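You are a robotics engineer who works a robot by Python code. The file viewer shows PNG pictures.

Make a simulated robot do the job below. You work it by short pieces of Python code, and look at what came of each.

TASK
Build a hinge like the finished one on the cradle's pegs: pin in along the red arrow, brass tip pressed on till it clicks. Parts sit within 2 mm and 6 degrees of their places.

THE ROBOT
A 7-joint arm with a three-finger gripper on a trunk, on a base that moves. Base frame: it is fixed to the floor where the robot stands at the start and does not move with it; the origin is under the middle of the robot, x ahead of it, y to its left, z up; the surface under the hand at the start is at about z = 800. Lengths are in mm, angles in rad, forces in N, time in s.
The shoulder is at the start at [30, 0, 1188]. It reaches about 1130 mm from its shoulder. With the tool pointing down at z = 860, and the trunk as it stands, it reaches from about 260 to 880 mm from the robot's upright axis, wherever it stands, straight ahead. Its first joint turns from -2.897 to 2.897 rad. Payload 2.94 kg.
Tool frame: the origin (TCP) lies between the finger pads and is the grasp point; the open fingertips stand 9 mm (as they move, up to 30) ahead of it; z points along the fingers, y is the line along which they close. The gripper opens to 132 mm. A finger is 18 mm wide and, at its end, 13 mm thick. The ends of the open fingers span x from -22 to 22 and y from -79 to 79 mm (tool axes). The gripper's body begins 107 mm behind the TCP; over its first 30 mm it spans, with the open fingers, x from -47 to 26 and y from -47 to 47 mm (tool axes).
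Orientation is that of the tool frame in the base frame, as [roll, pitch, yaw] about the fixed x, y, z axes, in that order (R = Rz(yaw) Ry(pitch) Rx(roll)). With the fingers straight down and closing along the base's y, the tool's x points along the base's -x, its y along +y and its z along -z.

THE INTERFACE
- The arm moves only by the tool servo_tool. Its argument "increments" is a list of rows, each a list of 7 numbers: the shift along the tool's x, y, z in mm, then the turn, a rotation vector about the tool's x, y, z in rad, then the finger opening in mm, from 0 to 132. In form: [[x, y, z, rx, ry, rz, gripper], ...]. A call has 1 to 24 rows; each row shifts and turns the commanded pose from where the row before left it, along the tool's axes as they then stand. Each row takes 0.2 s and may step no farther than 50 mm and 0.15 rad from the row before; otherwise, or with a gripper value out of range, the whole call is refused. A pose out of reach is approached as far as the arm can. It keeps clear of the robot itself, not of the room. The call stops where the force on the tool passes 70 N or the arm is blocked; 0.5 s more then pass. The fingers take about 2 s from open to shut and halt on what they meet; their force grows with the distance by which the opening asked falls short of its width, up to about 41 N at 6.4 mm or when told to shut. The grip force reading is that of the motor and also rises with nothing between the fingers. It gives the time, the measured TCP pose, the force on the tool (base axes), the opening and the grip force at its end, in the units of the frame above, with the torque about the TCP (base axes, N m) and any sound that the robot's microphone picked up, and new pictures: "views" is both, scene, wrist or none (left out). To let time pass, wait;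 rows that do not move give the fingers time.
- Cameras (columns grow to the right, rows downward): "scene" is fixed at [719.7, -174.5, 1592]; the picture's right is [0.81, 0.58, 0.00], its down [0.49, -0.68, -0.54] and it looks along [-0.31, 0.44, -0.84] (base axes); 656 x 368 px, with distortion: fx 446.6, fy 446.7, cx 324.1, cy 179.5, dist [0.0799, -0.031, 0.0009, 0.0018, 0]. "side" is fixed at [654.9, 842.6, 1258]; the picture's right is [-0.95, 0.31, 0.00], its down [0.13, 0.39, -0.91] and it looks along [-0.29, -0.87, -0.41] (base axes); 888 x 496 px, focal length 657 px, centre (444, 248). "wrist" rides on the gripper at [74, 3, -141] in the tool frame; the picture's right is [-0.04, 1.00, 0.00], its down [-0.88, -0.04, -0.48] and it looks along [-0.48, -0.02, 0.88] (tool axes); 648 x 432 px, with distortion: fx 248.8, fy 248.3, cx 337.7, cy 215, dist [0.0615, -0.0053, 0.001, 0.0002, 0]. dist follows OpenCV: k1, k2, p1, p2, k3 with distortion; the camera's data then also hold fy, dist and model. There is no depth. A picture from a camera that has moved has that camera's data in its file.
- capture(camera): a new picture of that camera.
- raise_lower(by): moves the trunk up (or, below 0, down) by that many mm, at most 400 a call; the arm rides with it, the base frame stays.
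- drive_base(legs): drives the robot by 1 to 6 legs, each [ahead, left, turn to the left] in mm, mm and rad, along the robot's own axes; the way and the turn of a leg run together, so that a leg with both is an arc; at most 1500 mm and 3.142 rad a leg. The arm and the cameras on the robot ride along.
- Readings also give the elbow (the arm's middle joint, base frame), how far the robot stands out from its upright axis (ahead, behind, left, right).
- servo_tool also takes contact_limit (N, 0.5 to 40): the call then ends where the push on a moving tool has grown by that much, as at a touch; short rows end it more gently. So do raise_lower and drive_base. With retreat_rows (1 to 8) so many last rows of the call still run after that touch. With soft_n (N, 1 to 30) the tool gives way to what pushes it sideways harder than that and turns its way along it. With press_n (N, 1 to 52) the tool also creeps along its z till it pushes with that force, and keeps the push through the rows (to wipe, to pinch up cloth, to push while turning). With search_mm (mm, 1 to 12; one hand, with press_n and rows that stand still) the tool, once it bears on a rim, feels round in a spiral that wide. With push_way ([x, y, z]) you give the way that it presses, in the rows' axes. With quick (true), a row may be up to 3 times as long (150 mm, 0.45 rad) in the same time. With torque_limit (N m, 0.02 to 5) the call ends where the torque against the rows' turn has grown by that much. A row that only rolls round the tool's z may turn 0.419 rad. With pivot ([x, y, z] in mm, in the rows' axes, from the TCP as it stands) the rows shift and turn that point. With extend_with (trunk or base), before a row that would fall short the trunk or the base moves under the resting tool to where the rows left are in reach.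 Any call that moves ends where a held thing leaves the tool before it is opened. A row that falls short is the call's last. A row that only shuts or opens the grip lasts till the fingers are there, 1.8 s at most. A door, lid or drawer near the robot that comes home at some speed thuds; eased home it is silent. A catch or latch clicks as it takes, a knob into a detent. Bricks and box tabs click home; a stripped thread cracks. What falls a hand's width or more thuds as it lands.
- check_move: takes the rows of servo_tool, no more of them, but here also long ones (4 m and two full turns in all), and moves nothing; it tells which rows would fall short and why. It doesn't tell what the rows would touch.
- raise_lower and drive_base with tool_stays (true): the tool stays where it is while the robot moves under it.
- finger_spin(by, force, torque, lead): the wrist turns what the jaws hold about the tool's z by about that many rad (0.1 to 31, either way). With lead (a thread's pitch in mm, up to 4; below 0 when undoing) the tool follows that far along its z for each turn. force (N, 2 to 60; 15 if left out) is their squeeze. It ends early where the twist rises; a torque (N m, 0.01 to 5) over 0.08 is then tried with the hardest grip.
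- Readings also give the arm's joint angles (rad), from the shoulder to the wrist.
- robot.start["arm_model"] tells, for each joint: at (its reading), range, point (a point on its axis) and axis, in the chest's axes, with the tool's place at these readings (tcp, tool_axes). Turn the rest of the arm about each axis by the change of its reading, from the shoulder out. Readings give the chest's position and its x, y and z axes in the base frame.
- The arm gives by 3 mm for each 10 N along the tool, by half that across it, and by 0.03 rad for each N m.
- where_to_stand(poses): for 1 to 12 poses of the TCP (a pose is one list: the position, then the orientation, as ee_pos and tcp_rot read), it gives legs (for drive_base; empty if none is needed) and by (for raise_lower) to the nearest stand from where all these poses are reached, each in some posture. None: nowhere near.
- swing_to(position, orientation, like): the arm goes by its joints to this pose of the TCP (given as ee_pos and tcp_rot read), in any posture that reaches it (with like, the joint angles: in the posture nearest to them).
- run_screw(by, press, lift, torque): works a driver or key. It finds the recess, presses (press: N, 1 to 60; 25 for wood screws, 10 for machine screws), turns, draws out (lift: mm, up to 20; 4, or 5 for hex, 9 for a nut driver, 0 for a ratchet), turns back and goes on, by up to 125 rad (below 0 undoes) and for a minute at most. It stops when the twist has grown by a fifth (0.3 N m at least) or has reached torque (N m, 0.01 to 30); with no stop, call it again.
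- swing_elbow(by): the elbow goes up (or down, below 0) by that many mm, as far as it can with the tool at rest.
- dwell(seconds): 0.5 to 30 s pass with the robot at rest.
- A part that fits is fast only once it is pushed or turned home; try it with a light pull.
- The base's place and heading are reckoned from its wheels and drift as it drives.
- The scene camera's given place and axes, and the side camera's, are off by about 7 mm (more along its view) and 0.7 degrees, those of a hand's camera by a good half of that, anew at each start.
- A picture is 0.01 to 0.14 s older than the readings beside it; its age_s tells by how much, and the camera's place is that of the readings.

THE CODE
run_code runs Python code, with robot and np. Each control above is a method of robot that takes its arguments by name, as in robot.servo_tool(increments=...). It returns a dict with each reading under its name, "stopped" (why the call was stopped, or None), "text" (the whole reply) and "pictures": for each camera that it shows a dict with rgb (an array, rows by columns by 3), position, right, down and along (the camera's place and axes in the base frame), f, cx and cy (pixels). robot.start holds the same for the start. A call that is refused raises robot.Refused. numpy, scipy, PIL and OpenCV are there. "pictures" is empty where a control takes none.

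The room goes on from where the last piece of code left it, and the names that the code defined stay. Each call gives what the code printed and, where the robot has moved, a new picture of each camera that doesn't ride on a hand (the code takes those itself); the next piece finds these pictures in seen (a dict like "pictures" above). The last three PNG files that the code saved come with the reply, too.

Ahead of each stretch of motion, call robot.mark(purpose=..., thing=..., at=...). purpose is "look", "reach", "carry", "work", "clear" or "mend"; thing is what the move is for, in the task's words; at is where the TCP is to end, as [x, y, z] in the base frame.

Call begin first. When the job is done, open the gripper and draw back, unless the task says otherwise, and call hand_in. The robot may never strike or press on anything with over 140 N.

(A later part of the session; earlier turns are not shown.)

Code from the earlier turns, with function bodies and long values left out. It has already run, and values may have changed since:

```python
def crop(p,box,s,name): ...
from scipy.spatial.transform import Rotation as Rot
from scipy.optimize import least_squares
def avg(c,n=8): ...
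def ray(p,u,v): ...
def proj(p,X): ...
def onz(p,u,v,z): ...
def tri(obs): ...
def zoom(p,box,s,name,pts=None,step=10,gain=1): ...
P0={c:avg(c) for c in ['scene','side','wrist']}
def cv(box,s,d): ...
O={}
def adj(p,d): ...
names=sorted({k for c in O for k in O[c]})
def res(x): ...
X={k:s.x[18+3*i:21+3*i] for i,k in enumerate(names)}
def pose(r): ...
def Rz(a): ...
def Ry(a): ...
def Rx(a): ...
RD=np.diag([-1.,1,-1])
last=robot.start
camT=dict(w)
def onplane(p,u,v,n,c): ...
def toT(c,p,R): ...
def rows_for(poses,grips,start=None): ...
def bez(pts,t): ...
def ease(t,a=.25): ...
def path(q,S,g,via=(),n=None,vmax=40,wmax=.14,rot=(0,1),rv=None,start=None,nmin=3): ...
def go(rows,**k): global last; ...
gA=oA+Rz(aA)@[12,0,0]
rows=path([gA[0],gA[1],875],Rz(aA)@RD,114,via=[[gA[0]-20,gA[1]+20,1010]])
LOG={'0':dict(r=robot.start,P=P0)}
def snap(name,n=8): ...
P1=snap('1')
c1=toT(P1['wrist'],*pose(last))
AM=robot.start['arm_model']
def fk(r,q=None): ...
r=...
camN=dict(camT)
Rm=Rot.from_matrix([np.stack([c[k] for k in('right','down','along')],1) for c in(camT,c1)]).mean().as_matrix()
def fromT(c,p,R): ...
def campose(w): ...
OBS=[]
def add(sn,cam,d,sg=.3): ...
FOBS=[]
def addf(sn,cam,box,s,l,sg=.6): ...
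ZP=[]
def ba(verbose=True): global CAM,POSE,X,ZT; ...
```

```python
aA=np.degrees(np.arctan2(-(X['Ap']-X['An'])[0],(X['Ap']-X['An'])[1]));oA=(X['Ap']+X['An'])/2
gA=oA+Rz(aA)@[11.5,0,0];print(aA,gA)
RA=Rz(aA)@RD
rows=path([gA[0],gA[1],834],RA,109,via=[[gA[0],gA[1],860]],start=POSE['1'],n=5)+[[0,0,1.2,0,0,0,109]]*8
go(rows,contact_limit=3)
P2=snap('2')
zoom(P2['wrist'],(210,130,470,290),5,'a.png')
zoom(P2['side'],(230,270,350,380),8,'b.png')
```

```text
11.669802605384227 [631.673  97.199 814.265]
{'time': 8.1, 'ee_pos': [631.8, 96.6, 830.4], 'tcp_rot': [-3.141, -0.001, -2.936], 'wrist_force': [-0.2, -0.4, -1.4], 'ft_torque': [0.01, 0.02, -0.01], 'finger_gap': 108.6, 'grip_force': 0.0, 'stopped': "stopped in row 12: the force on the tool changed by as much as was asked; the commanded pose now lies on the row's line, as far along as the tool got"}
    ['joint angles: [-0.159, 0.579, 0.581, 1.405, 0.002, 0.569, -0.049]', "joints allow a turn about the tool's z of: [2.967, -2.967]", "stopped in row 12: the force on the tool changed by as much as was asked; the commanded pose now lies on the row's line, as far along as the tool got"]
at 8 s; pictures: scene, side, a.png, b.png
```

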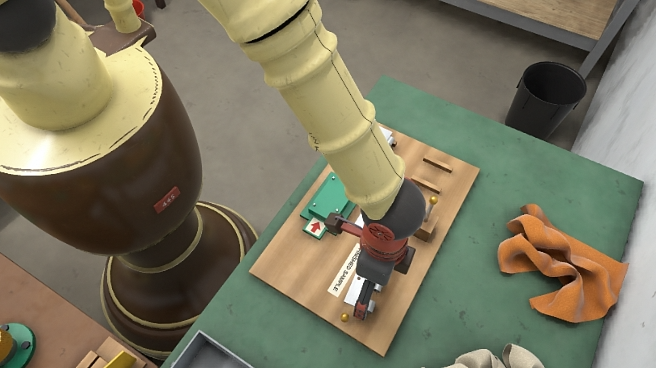

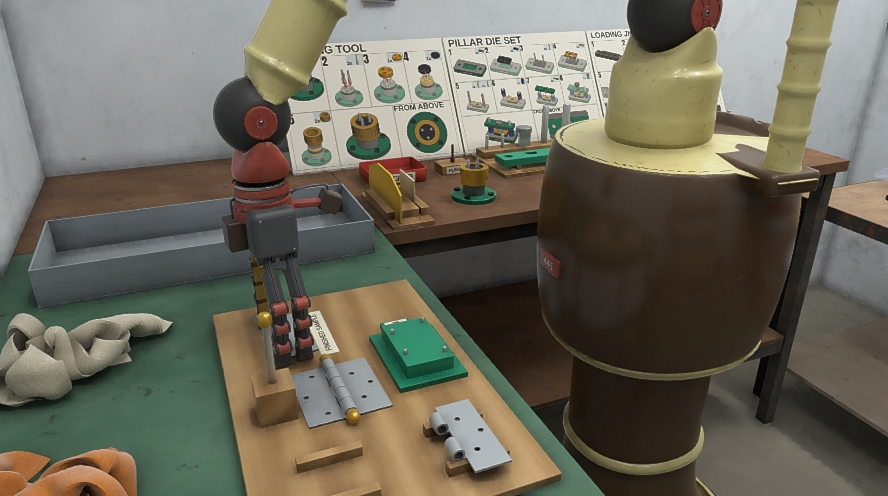

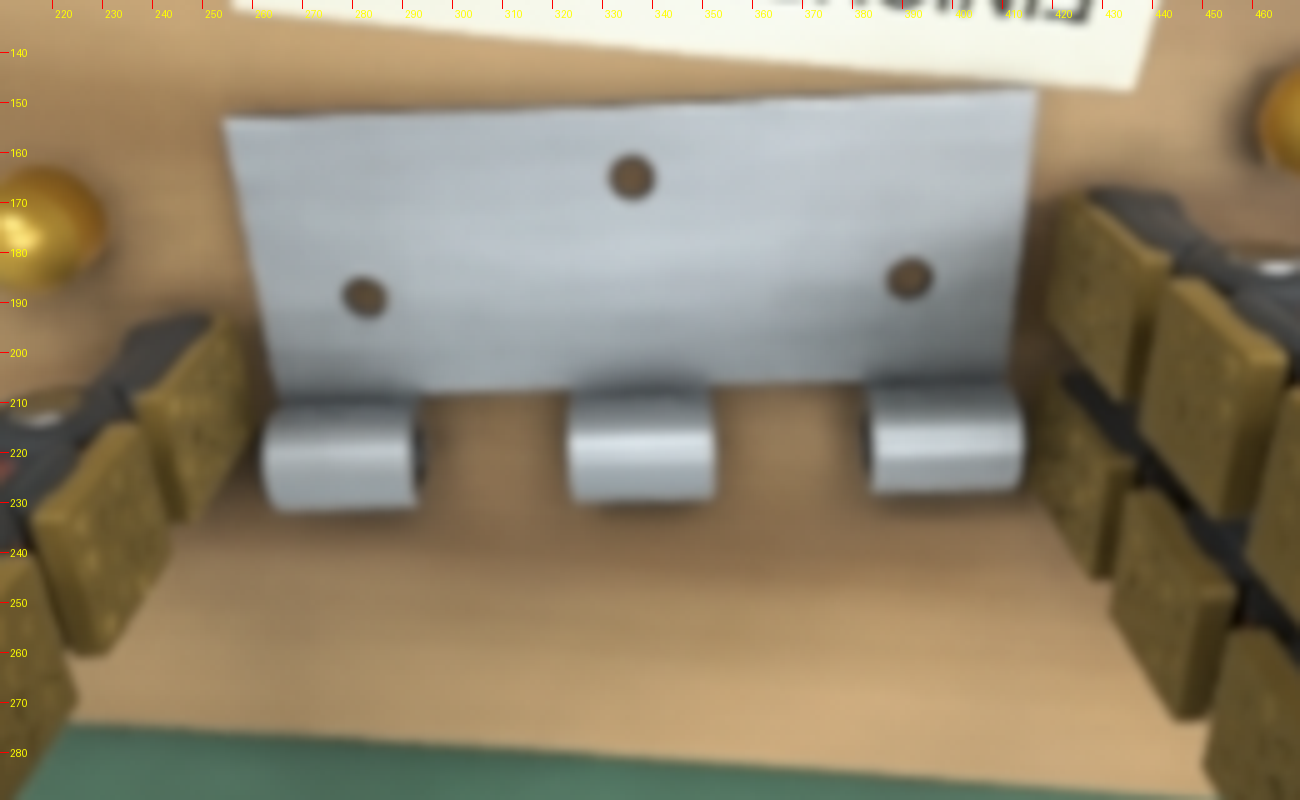

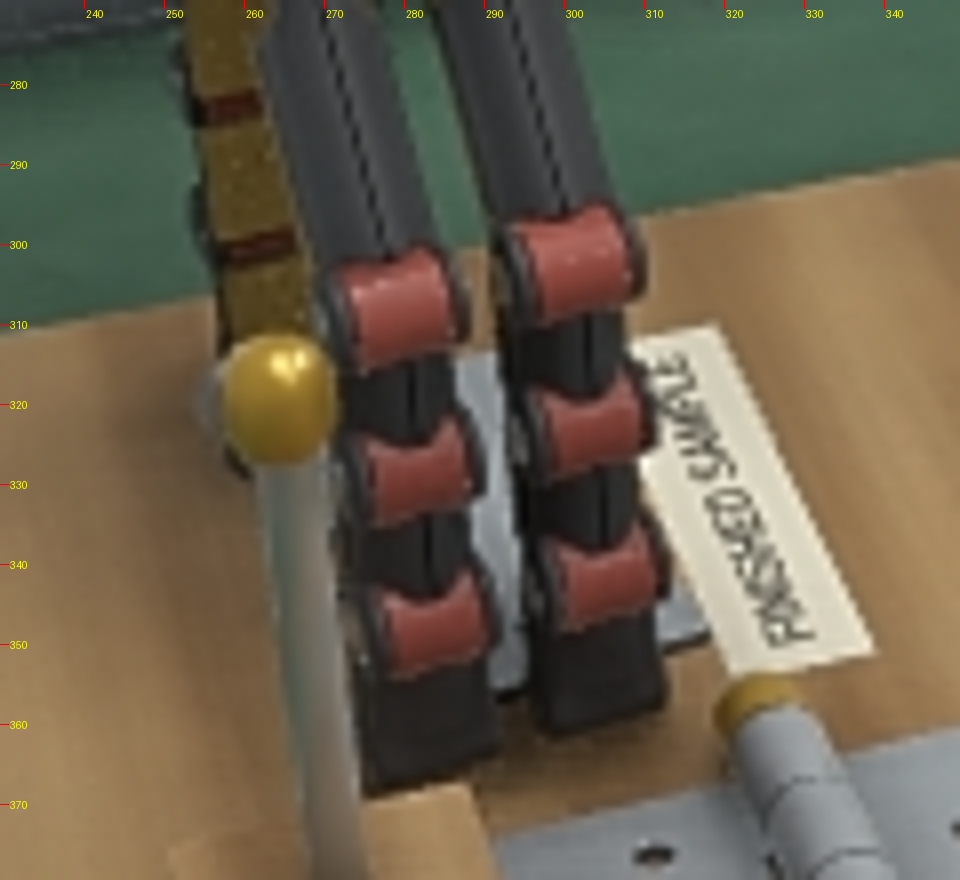

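```python
go([[0,0,-0.6,0,0,0,104],[0,0,-1.0,0,0,0,98],[0,0,-0.7,0,0,0,90],[0,0,0,0,0,0,88],[0,0,0,0,0,0,88],[0,0,0,0,0,0,88]])
P3=snap('3')
zoom(P3['wrist'],(210,130,470,290),5,'a.png')
```

```text
{'time': 10.2, 'ee_pos': [631.2, 97.2, 832.5], 'tcp_rot': [-3.141, -0.001, -2.936], 'wrist_force': [-0.8, 0.2, 2.3], 'ft_torque': [0.04, -0.03, 0.02], 'finger_gap': 100.1, 'grip_force': 39.7, 'stopped': None}
    ['mean force: [-0.11, -0.12, 3.04]', 'joint angles: [-0.159, 0.576, 0.579, 1.407, 0.002, 0.574, -0.049]', "joints allow a turn about the tool's z of: [2.967, -2.967]"]
at 10 s; pictures: scene, side, a.png
```

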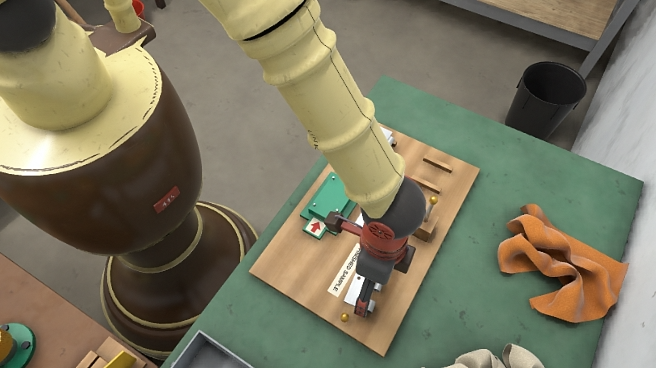

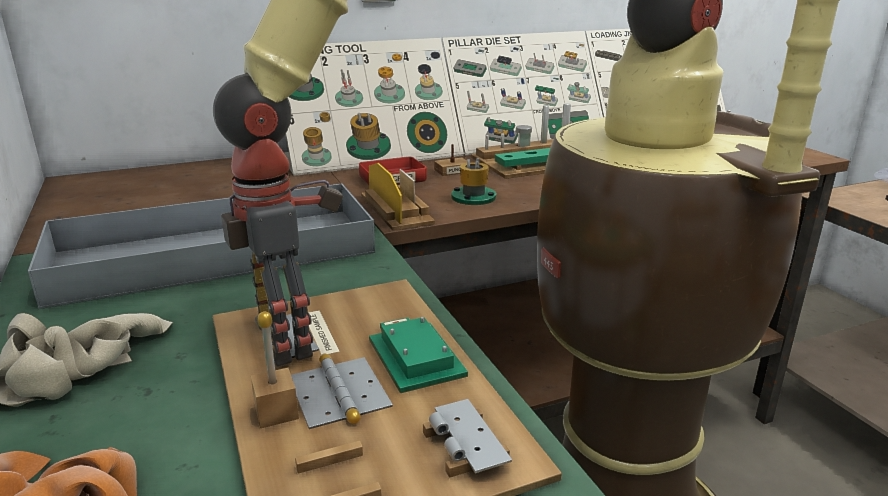

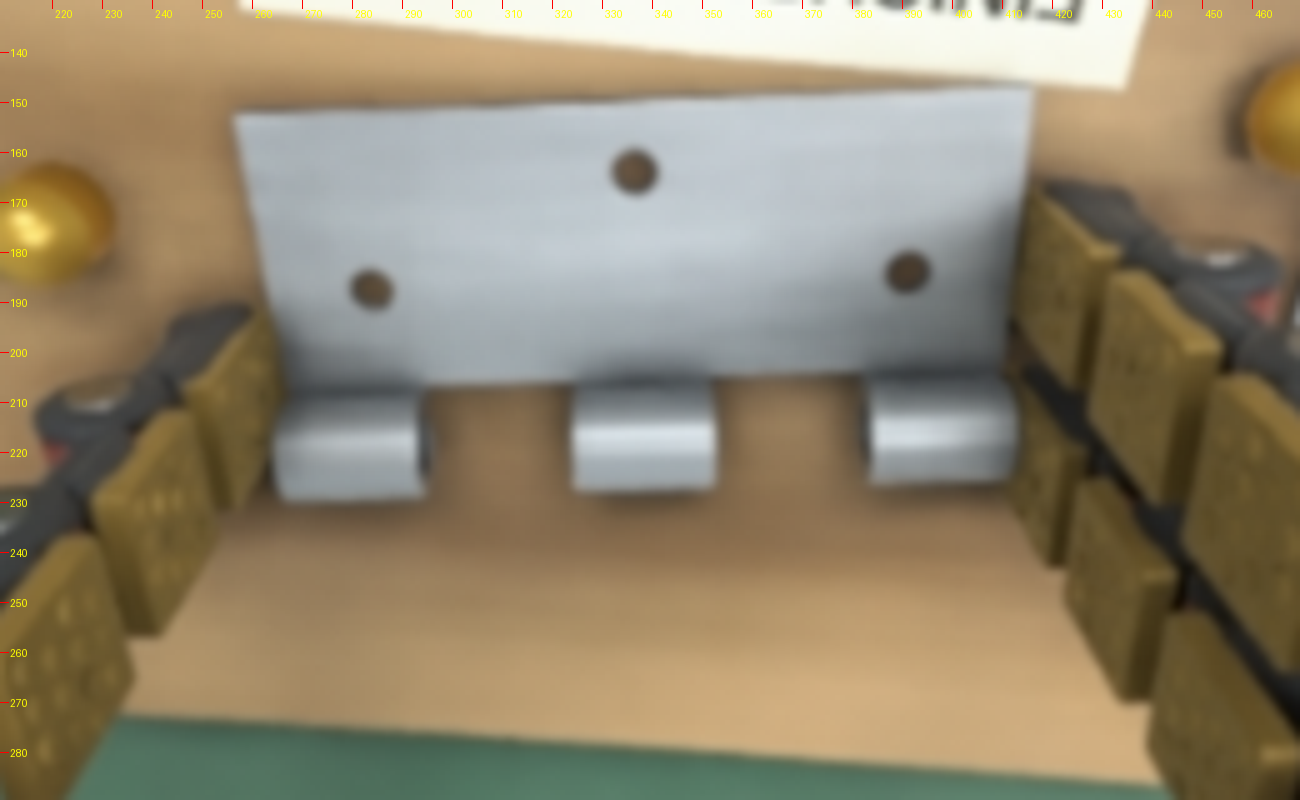

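```python
from scipy import ndimage as ndi
def hole(p,uv,rad=9,ch=2):
    g=p['rgb'][...,ch].astype(float);u,v=uv;S=8
    for it in range(2):
        t=np.arange(-rad*S,rad*S+1)/S;U,V=np.meshgrid(u+t,v+t)
        a=ndi.map_coordinates(g,[V,U],order=3);rr=np.hypot(U-u,V-v)
        ring=(rr>rad*.85)&(rr<=rad);co=np.linalg.lstsq(np.c_[U[ring]-u,V[ring]-v,np.ones(ring.sum())],a[ring],rcond=None)[0]
        a=a/(co[0]*(U-u)+co[1]*(V-v)+co[2]);lo=np.percentile(a[rr<rad*.6],15)
        m=(a<(1+lo)/2)&(rr<rad);l,n=ndi.label(m);k=1+np.argmax(ndi.sum(m,l,range(1,n+1)));m=l==k
        u,v=U[m].mean(),V[m].mean()
    return np.array([u,v])
def W(sn): return fromT(CAM['wrist'],*(POSE[sn] if sn in POSE else est(sn)))
def est(sn):
    p,R=pose(LOG[sn]['r']);q,S=campose(LOG[sn]['P']['wrist'])
    return (p+q)/2,Rot.from_matrix([R,S]).mean().as_matrix()
for sn,ks in (('2',['An','Am','Ap','Snn','Snm','Snp']),('3',['Snn','Snm','Snp'])):
    for k in ks:
        u0=proj(W(sn),X[k])[0]
        if u0[0]>635:continue
        u=hole(LOG[sn]['P']['wrist'],u0,11 if k[0]=='S' else 9);print(sn,k,u0,u-u0);add(sn,'wrist',{k:u},.2)
ba()
def plate_in_tool(cam,uvs,model,z0,sz=.3,stilt=.004):
    def f(x):
        R=Rot.from_rotvec(x[3:]).as_matrix()
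        return np.r_[((proj(cam,model@R.T+x[:3])-uvs)/.15).ravel(),(x[2]-z0)/sz,x[3:5]/stilt]
    s=least_squares(f,[0,0,z0,0,0,0]);return s.x,s.fun
print('spacings',np.linalg.norm(X['Ap']-X['An']),np.linalg.norm(X['Snp']-X['Snn']),np.linalg.norm(X['Am']-(X['Ap']+X['An'])/2))
mA=np.array([[0,-36,0],[15,0,0],[0,36,0.]])
uvA3=np.array([hole(P3['wrist'],u) for u in[(284,187.5),(336.5,164),(391,184)]])
xa,f=plate_in_tool(CAM['wrist'],uvA3,mA,POSE['3'][0][2]-X['Am'][2]);print(uvA3,xa,f)
def ang(a,b): d=a-b;return np.degrees(np.arctan2(-d[0],d[1]))
aC=4.5;print(ang(X['Gnp'],X['Gnn']),ang(X['Gfp'],X['Gfn']),ang(X['Dfp'],X['Dfn']))
RC=Rz(aC)@RD
tA=(X['Gnp']+X['Gnn'])/2-RC@xa[:3];print(tA)
robot.mark(purpose='carry',thing='three-knuckle hinge leaf',at=[float(tA[0]),float(tA[1]),858.])
p=POSE['3'][0]
rows=path([tA[0],tA[1],872],RC,88,via=[p+[0,0,75],[tA[0],tA[1],915]],start=POSE['3'],vmax=28)
go(rows)
P4=snap('4')
zoom(P4['wrist'],(210,130,470,290),5,'a.png',pts=proj(W('4'),[X[k] for k in X]))
zoom(P4['side'],(360,280,490,400),9,'b.png')
zoom(P4['scene'],(280,150,380,245),10,'c.png')
```

```text
2 An [283.763 187.96 ] [-1.214  1.09 ]
2 Am [336.969 163.933] [-1.006  1.115]
2 Ap [392.416 184.274] [-0.918  1.117]
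2 Snn [549.37  114.003] [-0.749  0.89 ]
2 Snm [612.027  84.318] [-0.65   1.043]
3 Snn [544.487 114.92 ] [-0.253  0.441]
3 Snm [605.529  85.868] [-0.318  0.646]
3 Snp [633.961 118.091] [-0.277  0.603]
cost 40.29143581880878 337
[[ 1.455 -3.416  5.28  -0.073 -0.361  0.457]
 [ 1.919  0.079  3.302  0.055  0.026 -0.02 ]
 [-1.301 -1.208  2.082 -0.084  0.316 -0.288]
 [ 0.564 -0.181 -1.238  0.011 -0.056 -0.078]
 [ 0.251  0.544  0.207 -0.015  0.08   0.074]
 [-0.315  0.616 -1.086 -0.058 -0.051 -0.045]
 [-0.196  0.176 -0.585 -0.037  0.003 -0.022]] ['0', '1', '2', '3'] {'0': np.float64(6.179896972359393), '1': np.float64(14.24881637210884)}
('0', 'side', 'Scfn', array([-1.139,  0.055]), 0.5)
spacings 71.77338898679261 47.97878800131286 15.031177412502506
[[283.898 187.514]
 [336.536 163.943]
 [391.104 184.075]] [10.807 -0.02  17.99  -0.    -0.     0.004] [-0.955 -0.006  0.079  0.295  0.868 -0.112  1.173 -0.071 -0.054]
4.5146788964866875 4.440723745355743 4.518827715885961
[466.387 191.444 860.756]
{'time': 13.3, 'ee_pos': [469.1, 190.5, 872.0], 'tcp_rot': [-3.14, -0.001, -3.062], 'wrist_force': [0.6, -0.8, -1.7], 'ft_torque': [0.0, 0.01, 0.02], 'finger_gap': 100.1, 'grip_force': 40.2, 'stopped': None}
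    ['joint angles: [-0.41, 0.255, 0.691, 1.763, 0.0, 0.429, 0.33]', "joints allow a turn about the tool's z of: [2.618, -3.316]"]
at 13 s; pictures: scene, side, a.png, b.png, c.png
```

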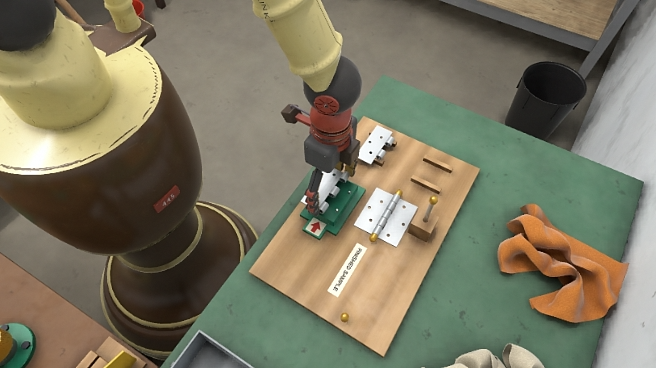

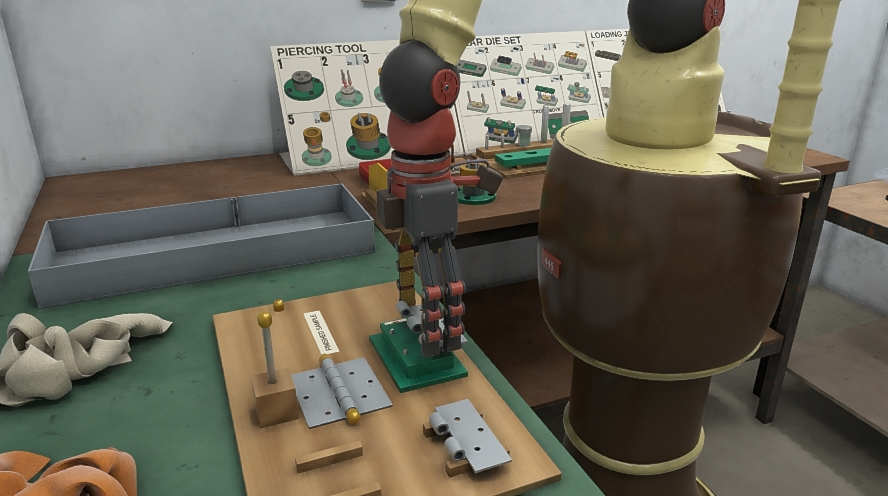

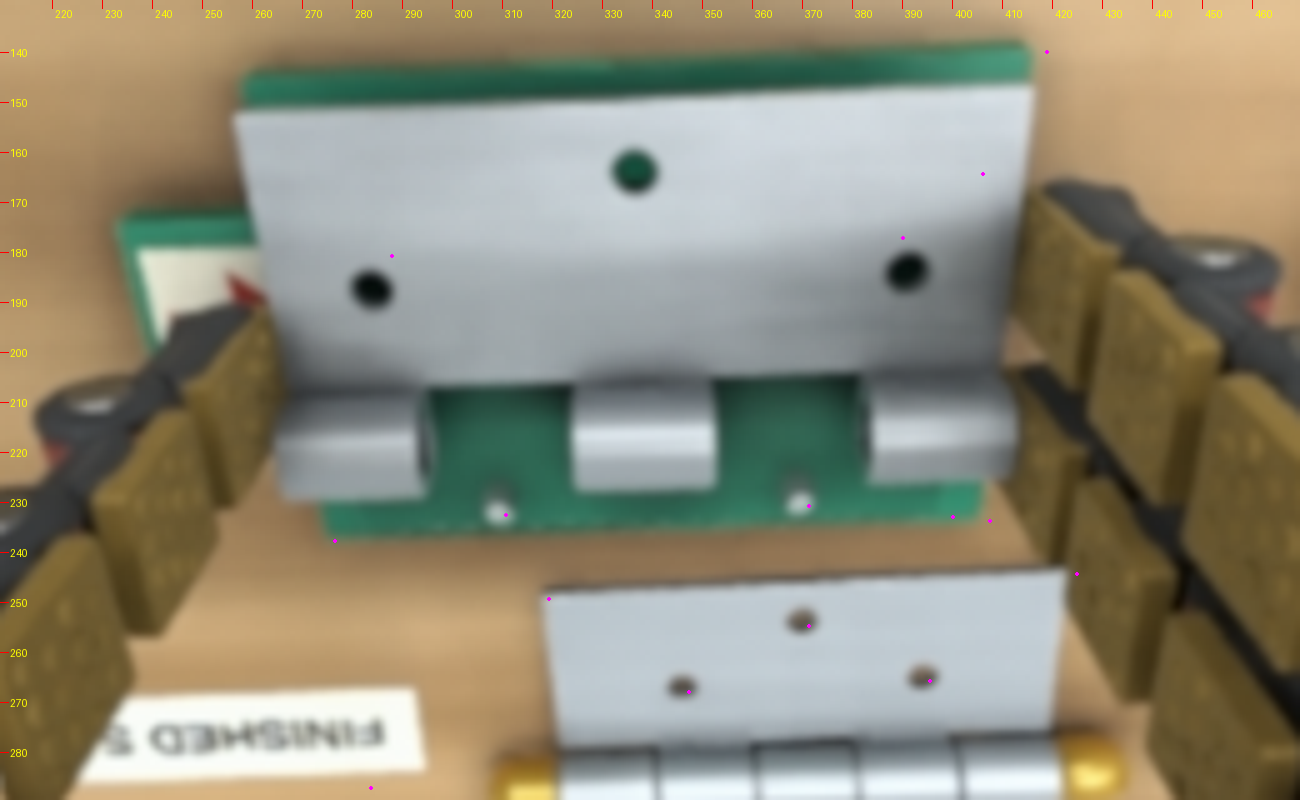

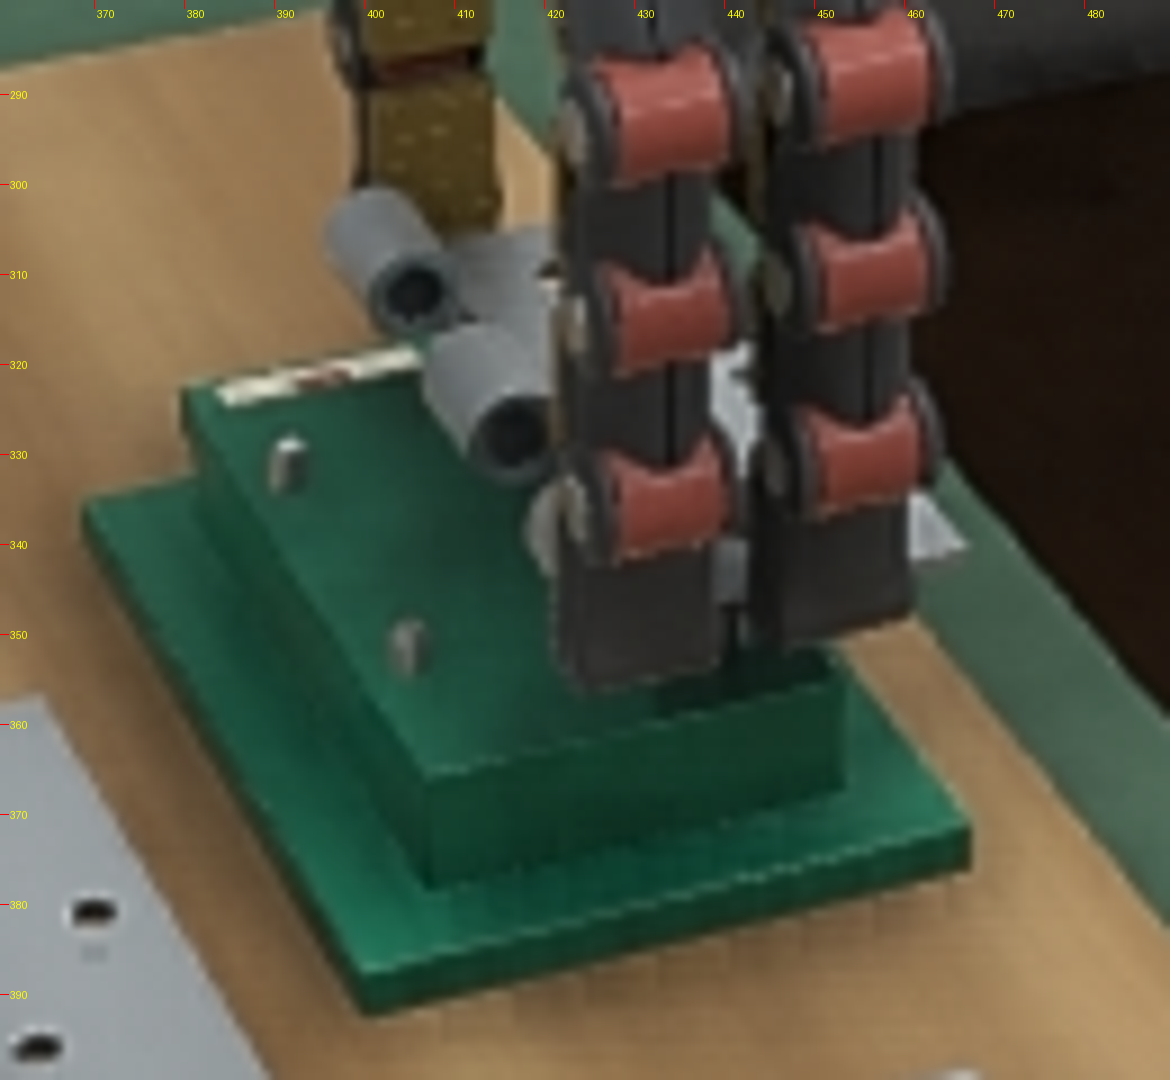

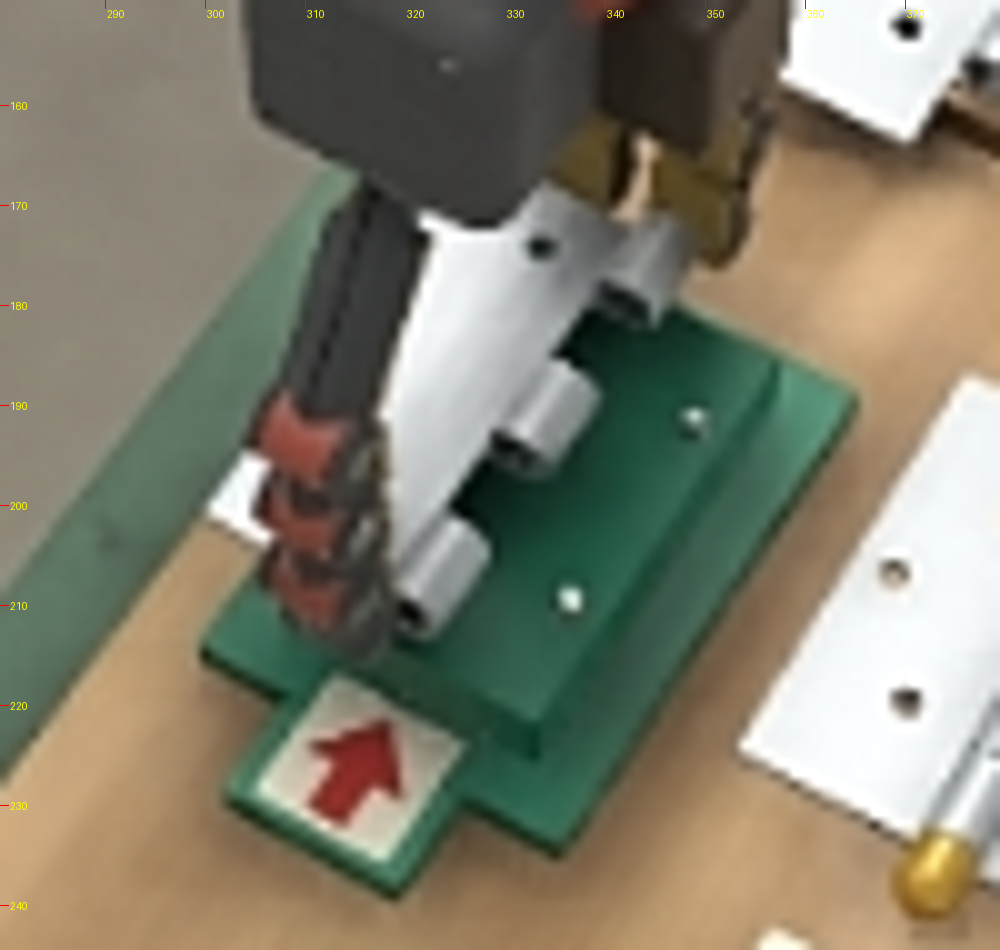

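```python
RIG={}   # name -> dict(points, init, tool)
RIG['cr']=dict(pts={'Gnn':[-22,-36,0],'Gnp':[-22,36,0],'Gfn':[22,-24,0],'Gfp':[22,24,0]},x=[477,192.5,843,0,0,.078],tilt=.001)
RIG['sa']=dict(pts={'Snn':[-22,-24,0],'Snp':[-22,24,0],'Snm':[-37,0,0],'Sfn':[22,-36,0],'Sfp':[22,36,0],'Sfm':[37,0,0]},x=[578,230,814,0,0,.1],tilt=.001)
RIG['A0']=dict(pts={'An':[-22,-36,0],'Ap':[-22,36,0],'Am':[-37,0,0]},x=[642,99,814,0,0,.2],tilt=.002)
RIG['B0']=dict(pts={'Bn':[-22,-24,0],'Bp':[-22,24,0],'Bm':[-37,0,0]},x=[494,359,826,0,0,.078],tilt=.002)
RIG['TA']=dict(pts={'T.An':[0,-36,0],'T.Ap':[0,36,0],'T.Am':[15,0,0]},x=[10.8,0,18,0,0,0],tilt=.004)
def ba(verbose=True):
    global X,CAM,POSE,ZT
    rp={k for g in RIG.values() for k in g['pts']}
    nm=sorted({o[2] for o in OBS}-rp);sn=sorted({o[0] for o in OBS+FOBS});fs=sorted({o[0] for o in FOBS})
    grp={}
    for o in OBS:grp.setdefault(o[:2],[]).append(o)
    cp={s_:campose(LOG[s_]['P']['wrist']) for s_ in sn};pr={s_:pose(LOG[s_]['r']) for s_ in sn}
    def unpack(x,store=False):
        CAM={'scene':adj(P0['scene'],x[:6]),'side':adj(P0['side'],x[6:12]),'wrist':adj(camN,x[12:18])}
        PO={};i=18
        for s_ in sn:
            p,R=pr[s_];PO[s_]=(p+x[i:i+3],Rot.from_rotvec(x[i+3:i+6]).as_matrix()@R);i+=6
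        zt={s_:x[i+j] for j,s_ in enumerate(fs)};i+=len(fs);XX={};tr=[]
        for g in RIG.values():
            y=x[i:i+6];i+=6;R=Rot.from_euler('xyz',y[3:]).as_matrix();tr.append(y[3:5]/g['tilt'])
            if store:g['x']=y.copy()
            for k,m in g['pts'].items():XX[k]=y[:3]+R@m
        XX.update({k:x[i+3*j:i+3*j+3] for j,k in enumerate(nm)})
        return CAM,PO,zt,XX,tr
    def res(x,det=False):
        CAM,PO,zt,XX,r=unpack(x)
        for i,s_ in enumerate((1,1,.5)):r+=[x[6*i:6*i+3]/(5*s_),x[6*i+3:6*i+6]/(.008*s_)]
        Wc={}
        for j,s_ in enumerate(sn):
            d=x[18+6*j:24+6*j];r+=[d[:3]/.7,d[3:]/.002]
            w=LOG[s_]['P']['wrist'];pc,Rc=cp[s_];p,R=PO[s_];E=R@Rc.T
            r+=[(p+R@camN['position']-w['position'])/.6,np.array([E[2,1],E[0,2],E[1,0]])/.002]
            Wc[s_]=fromT(CAM['wrist'],p,R)
        D=[]
        for (s_,c),os_ in grp.items():
            p,R=PO[s_]
            e=proj(Wc[s_] if c=='wrist' else CAM[c],[p+R@XX[o[2]] if o[2][:2]=='T.' else XX[o[2]] for o in os_])-[o[3] for o in os_]
            r.append((e/np.array([[o[4]] for o in os_])).ravel())
            if det:D+=[(s_,c,o[2],ee,o[4]) for o,ee in zip(os_,e)]
        for s_,c,k,uv,sg in FOBS:
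            p,R=PO[s_];pt=p+R@[k[0],k[1]*LOG[s_]['r']['finger_gap']/2,zt[s_]+k[2]]
            e=proj(Wc[s_] if c=='wrist' else CAM[c],pt)[0]-uv;r.append(e/sg);D.append((s_,c,k,e,sg))
        r.append([(XX['Am'][2]-XX['Snm'][2])/.1])
        p,R=PO['3'];r.append([((p+R@XX[k])[2]-XX['Am'][2])/.15 for k in('T.An','T.Ap','T.Am')])
        return D if det else np.concatenate(r)
    x0=np.r_[np.zeros(18+6*len(sn)),[10]*len(fs),np.concatenate([g['x'] for g in RIG.values()]),np.concatenate([X.get(k,[0,0,20] if k[:2]=='T.' else [500,200,840]) for k in nm])]
    s=least_squares(res,x0,x_scale='jac',loss='soft_l1',f_scale=2,ftol=1e-5)
    CAM,POSE,ZT,XX,_=unpack(s.x,True);X.update(XX)
    if verbose:
        print('cost',s.cost,len(s.fun));print(s.x[:18+6*len(sn)].reshape(-1,6)*[1,1,1,57.3,57.3,57.3],sn,ZT)
        for k,g in RIG.items():print(k,g['x']*[1,1,1,57.3,57.3,57.3])
        for d in res(s.x,True):
            if np.abs(d[3]).max()>2.2*d[4]:print(d)
for k,u in zip(('T.An','T.Am','T.Ap'),uvA3):
    add('3','wrist',{k:u},.2);v=hole(P4['wrist'],u);print(v-u);add('4','wrist',{k:v},.2)
for k in('Snn','Snm','Snp','Sfn','Sfm','Sfp'):
    u0=proj(W('4'),X[k])[0];u=hole(P4['wrist'],u0-[1.3,.7],6);print(k,u-u0);add('4','wrist',{k:u},.25)
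add('4','wrist',cv((210,130),5,dict(Gfn=(498,513),Gfp=(800,504))),.4)
add('4','wrist',cv((210,130),5,dict(Dnp=(1033,41),Dfp=(981,518),Dfn=(324,539),Scnn=(542,593),Scnp=(1069,568))),.7)
add('4','scene',cv((280,150),10,{'T.Ap':(541,245)}),.25)
zoom(P4['wrist'],(0,0,648,432),2.2,'a.png',step=50)
import time;t=time.time();ba();print(time.time()-t)
p,R=POSE['4']
for a,b in(('T.An','Gnn'),('T.Ap','Gnp')):print(p+R@X[a]-X[b])
print(p,Rot.from_matrix(R@RD.T).as_euler('xyz',degrees=True))
cx=RIG['cr']['x'];
for k in X:
    if k[0] in 'CD':print(k,Rz(np.degrees(cx[5])).T@(X[k]-cx[:3]))
```

```text
[ 0.058 -0.076]
[-0.026  0.017]
[-0.13  -0.172]
Snn [-1.245 -0.952]
Snm [-1.321 -0.887]
Snp [-1.425 -0.71 ]
Sfn [-1.216 -1.046]
Sfm [-1.323 -0.99 ]
Sfp [-1.471 -0.913]
cost 50.59406868929115 394
[[ 2.746 -3.383  5.571 -0.101 -0.309  0.527]
 [ 1.219  0.848  2.919  0.037  0.043  0.056]
 [-1.329 -1.086  2.041 -0.013  0.33  -0.341]
 [ 0.469 -0.149 -1.45   0.026 -0.021 -0.066]
 [ 0.263  0.401  0.066 -0.033  0.087  0.077]
 [-0.325  0.421 -1.318 -0.072 -0.046 -0.044]
 [-0.189 -0.163 -0.583 -0.066 -0.002 -0.02 ]
 [-1.551  1.017 -0.466 -0.001 -0.008 -0.021]] ['0', '1', '2', '3', '4'] {'0': np.float64(6.197987191082641), '1': np.float64(14.301996586979776)}
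cr [477.429 192.159 842.321   0.001  -0.      4.569]
sa [578.612 229.763 813.672   0.002  -0.006   5.932]
A0 [642.448  98.897 813.698   0.014  -0.021  11.733]
B0 [494.168 358.802 825.196  -0.01    0.003   4.557]
TA [10.735 -0.049 18.266 -0.065 -0.003  0.114]
('0', 'side', 'Scfn', array([-1.14 ,  0.059]), 0.5)
1.5078895092010498
[ 1.249  0.173 10.976]
[ 1.428  0.187 10.938]
[467.549 191.517 871.534] [-0.093  0.05   4.54 ]
Cfp [28.567 48.407 -6.169]
Cnp [-28.821  47.939  -6.377]
Dfn [ 41.559 -59.557 -24.824]
Dfp [ 41.501  60.05  -24.627]
Dnp [-42.098  59.793 -24.866]
at 13 s; pictures: a.png
```

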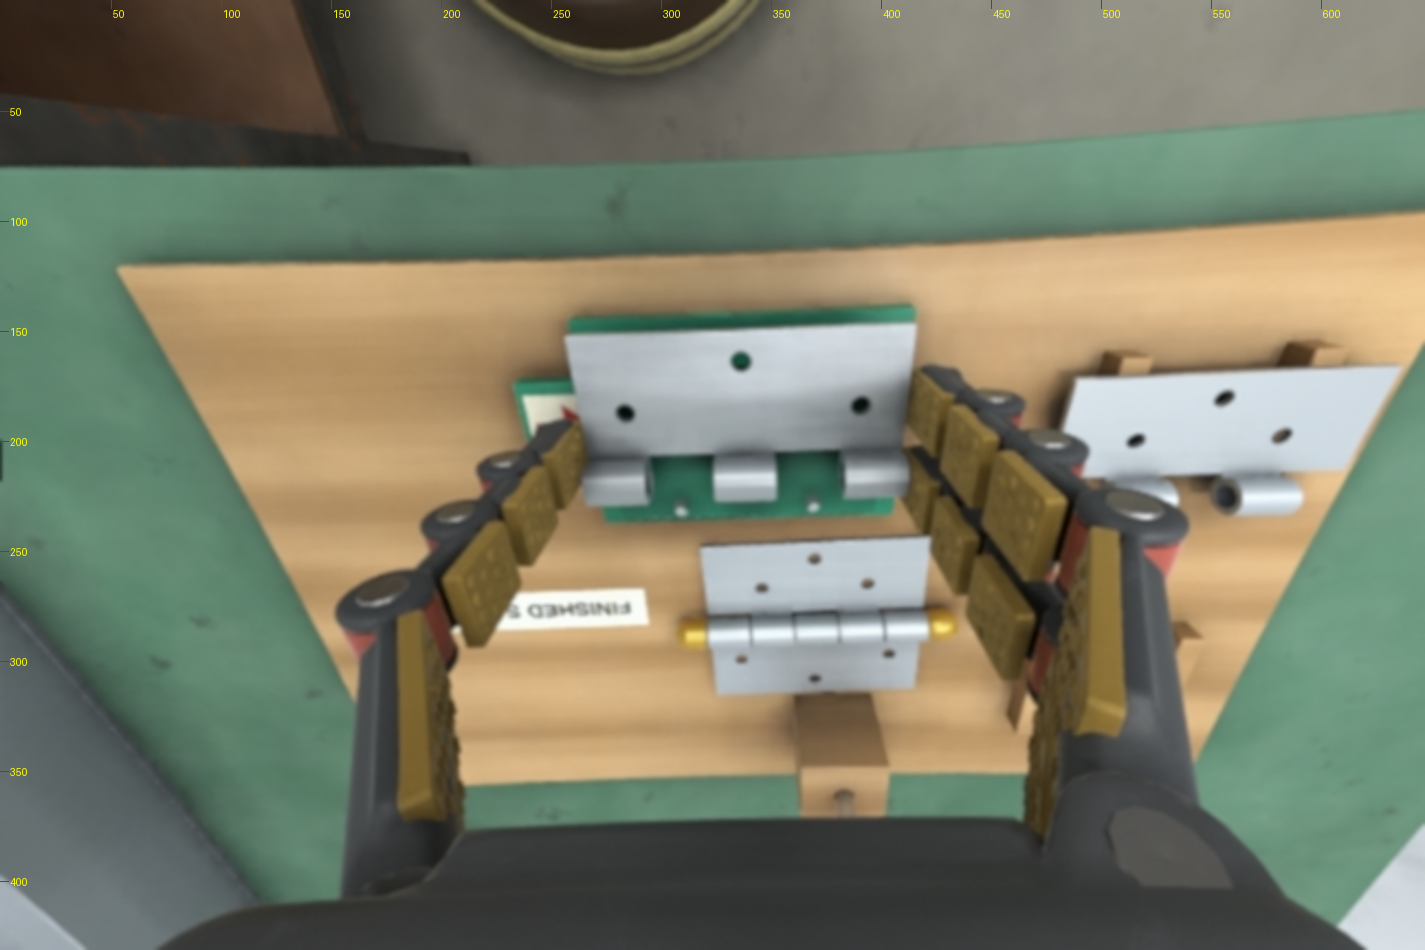

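```python
def wrows(ds,g,R): return [[*map(float,R.T@np.array(d,float)),0,0,0,g] for d in ds]
R=POSE['4'][1]
go(wrows([[-.6,-.1,-1],[-.6,-.1,-2],[-.15,0,-2]]+[[0,0,-1.3]]*9,88,R),contact_limit=4)
P5=snap('5')
zoom(P5['wrist'],(210,130,470,290),5,'a.png')
zoom(P5['side'],(360,280,490,400),9,'b.png')
```

```text
{'time': 15.7, 'ee_pos': [467.0, 192.3, 860.5], 'tcp_rot': [3.141, 0.002, -3.06], 'wrist_force': [2.5, 0.1, -2.2], 'ft_torque': [0.01, -0.02, 0.04], 'finger_gap': 100.1, 'grip_force': 39.4, 'stopped': "stopped in row 9: the force on the tool changed by as much as was asked; the commanded pose now lies on the row's line, as far along as the tool got"}
    ['joint angles: [-0.414, 0.269, 0.703, 1.759, -0.002, 0.405, 0.333]', "joints allow a turn about the tool's z of: [2.618, -3.316]", "stopped in row 9: the force on the tool changed by as much as was asked; the commanded pose now lies on the row's line, as far along as the tool got"]
at 16 s; pictures: scene, side, a.png, b.png
```

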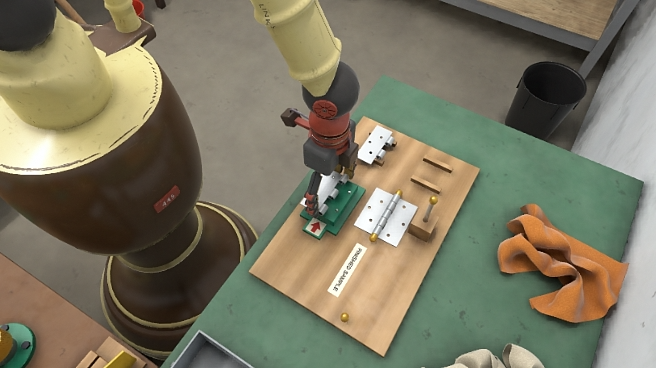

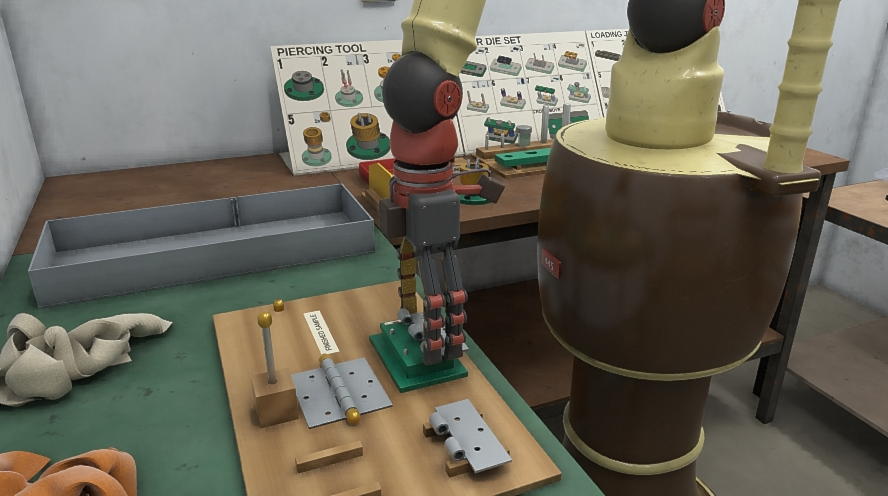

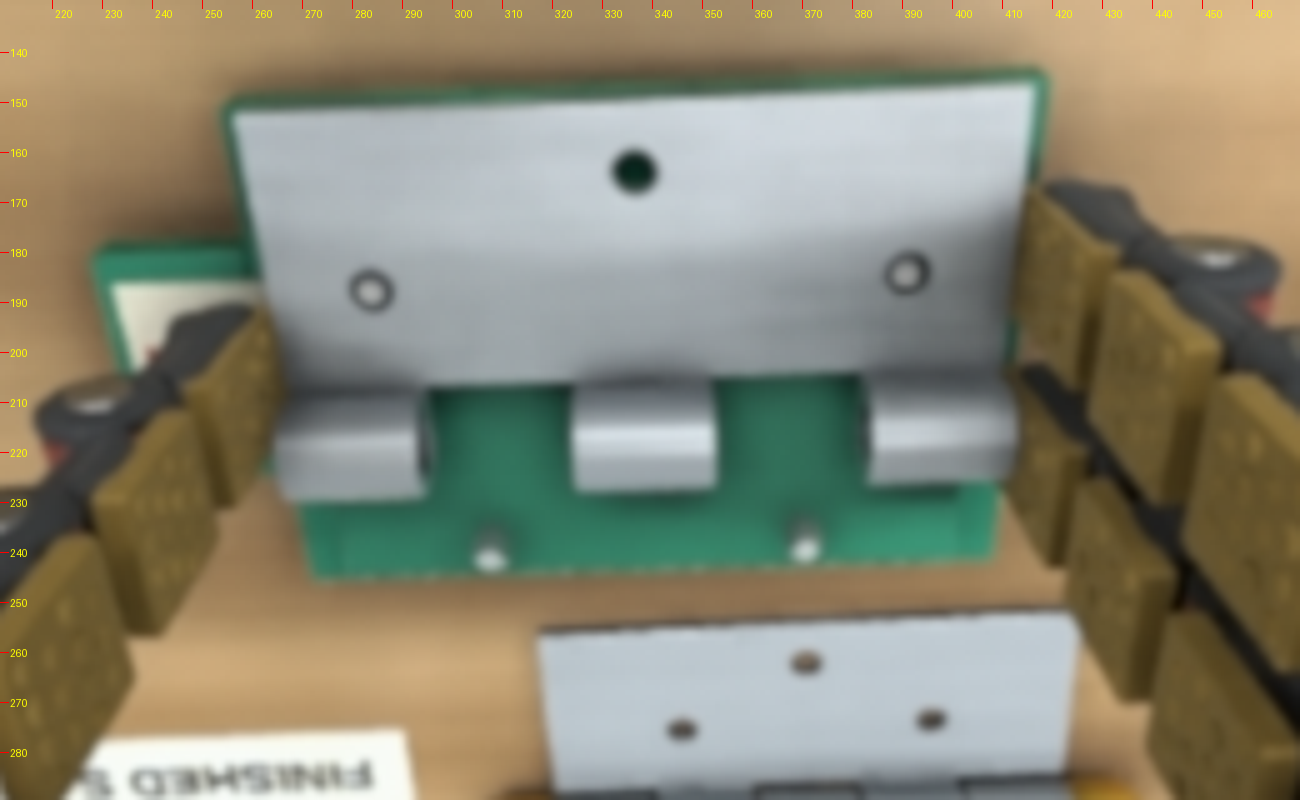

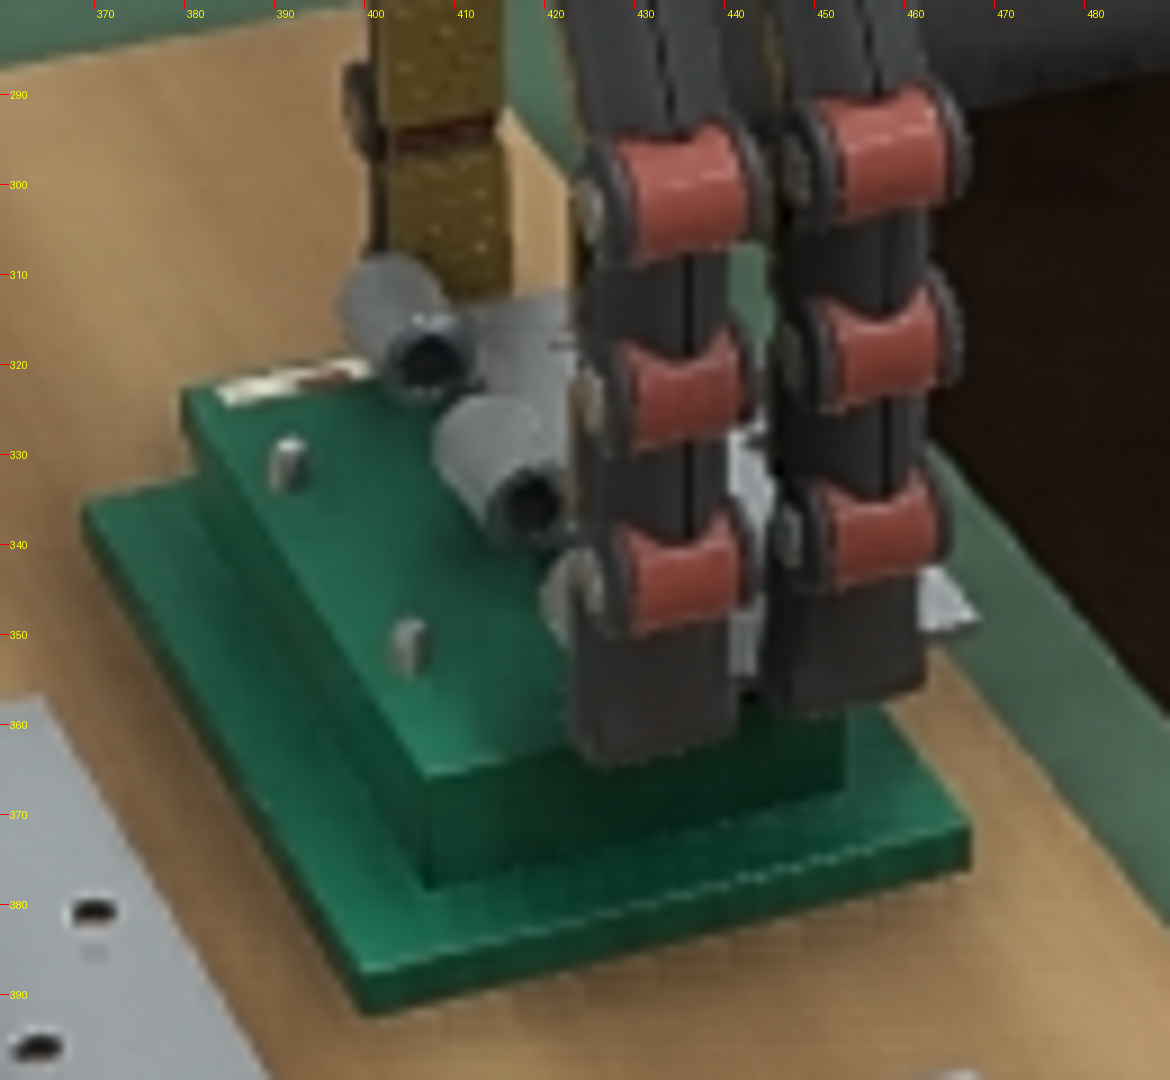

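```python
go(wrows([[.3,0,-1],[.1,0,-1]]+[[0,0,-1]]*3,88,R),contact_limit=8)
P6=snap('6')
zoom(P6['wrist'],(210,130,470,290),5,'a.png')
zoom(P6['side'],(360,280,490,400),9,'b.png')
print(est('6')[0])
```

```text
{'time': 16.9, 'ee_pos': [466.0, 191.6, 858.2], 'tcp_rot': [3.141, 0.002, -3.06], 'wrist_force': [2.4, 1.9, 3.1], 'ft_torque': [0.09, 0.02, 0.09], 'finger_gap': 100.1, 'grip_force': 40.0, 'stopped': None}
    ['joint angles: [-0.412, 0.276, 0.707, 1.754, 0.0, 0.4, 0.33]', "joints allow a turn about the tool's z of: [2.618, -3.316]"]
[466.237 191.484 857.61 ]
at 17 s; pictures: scene, side, a.png, b.png
```

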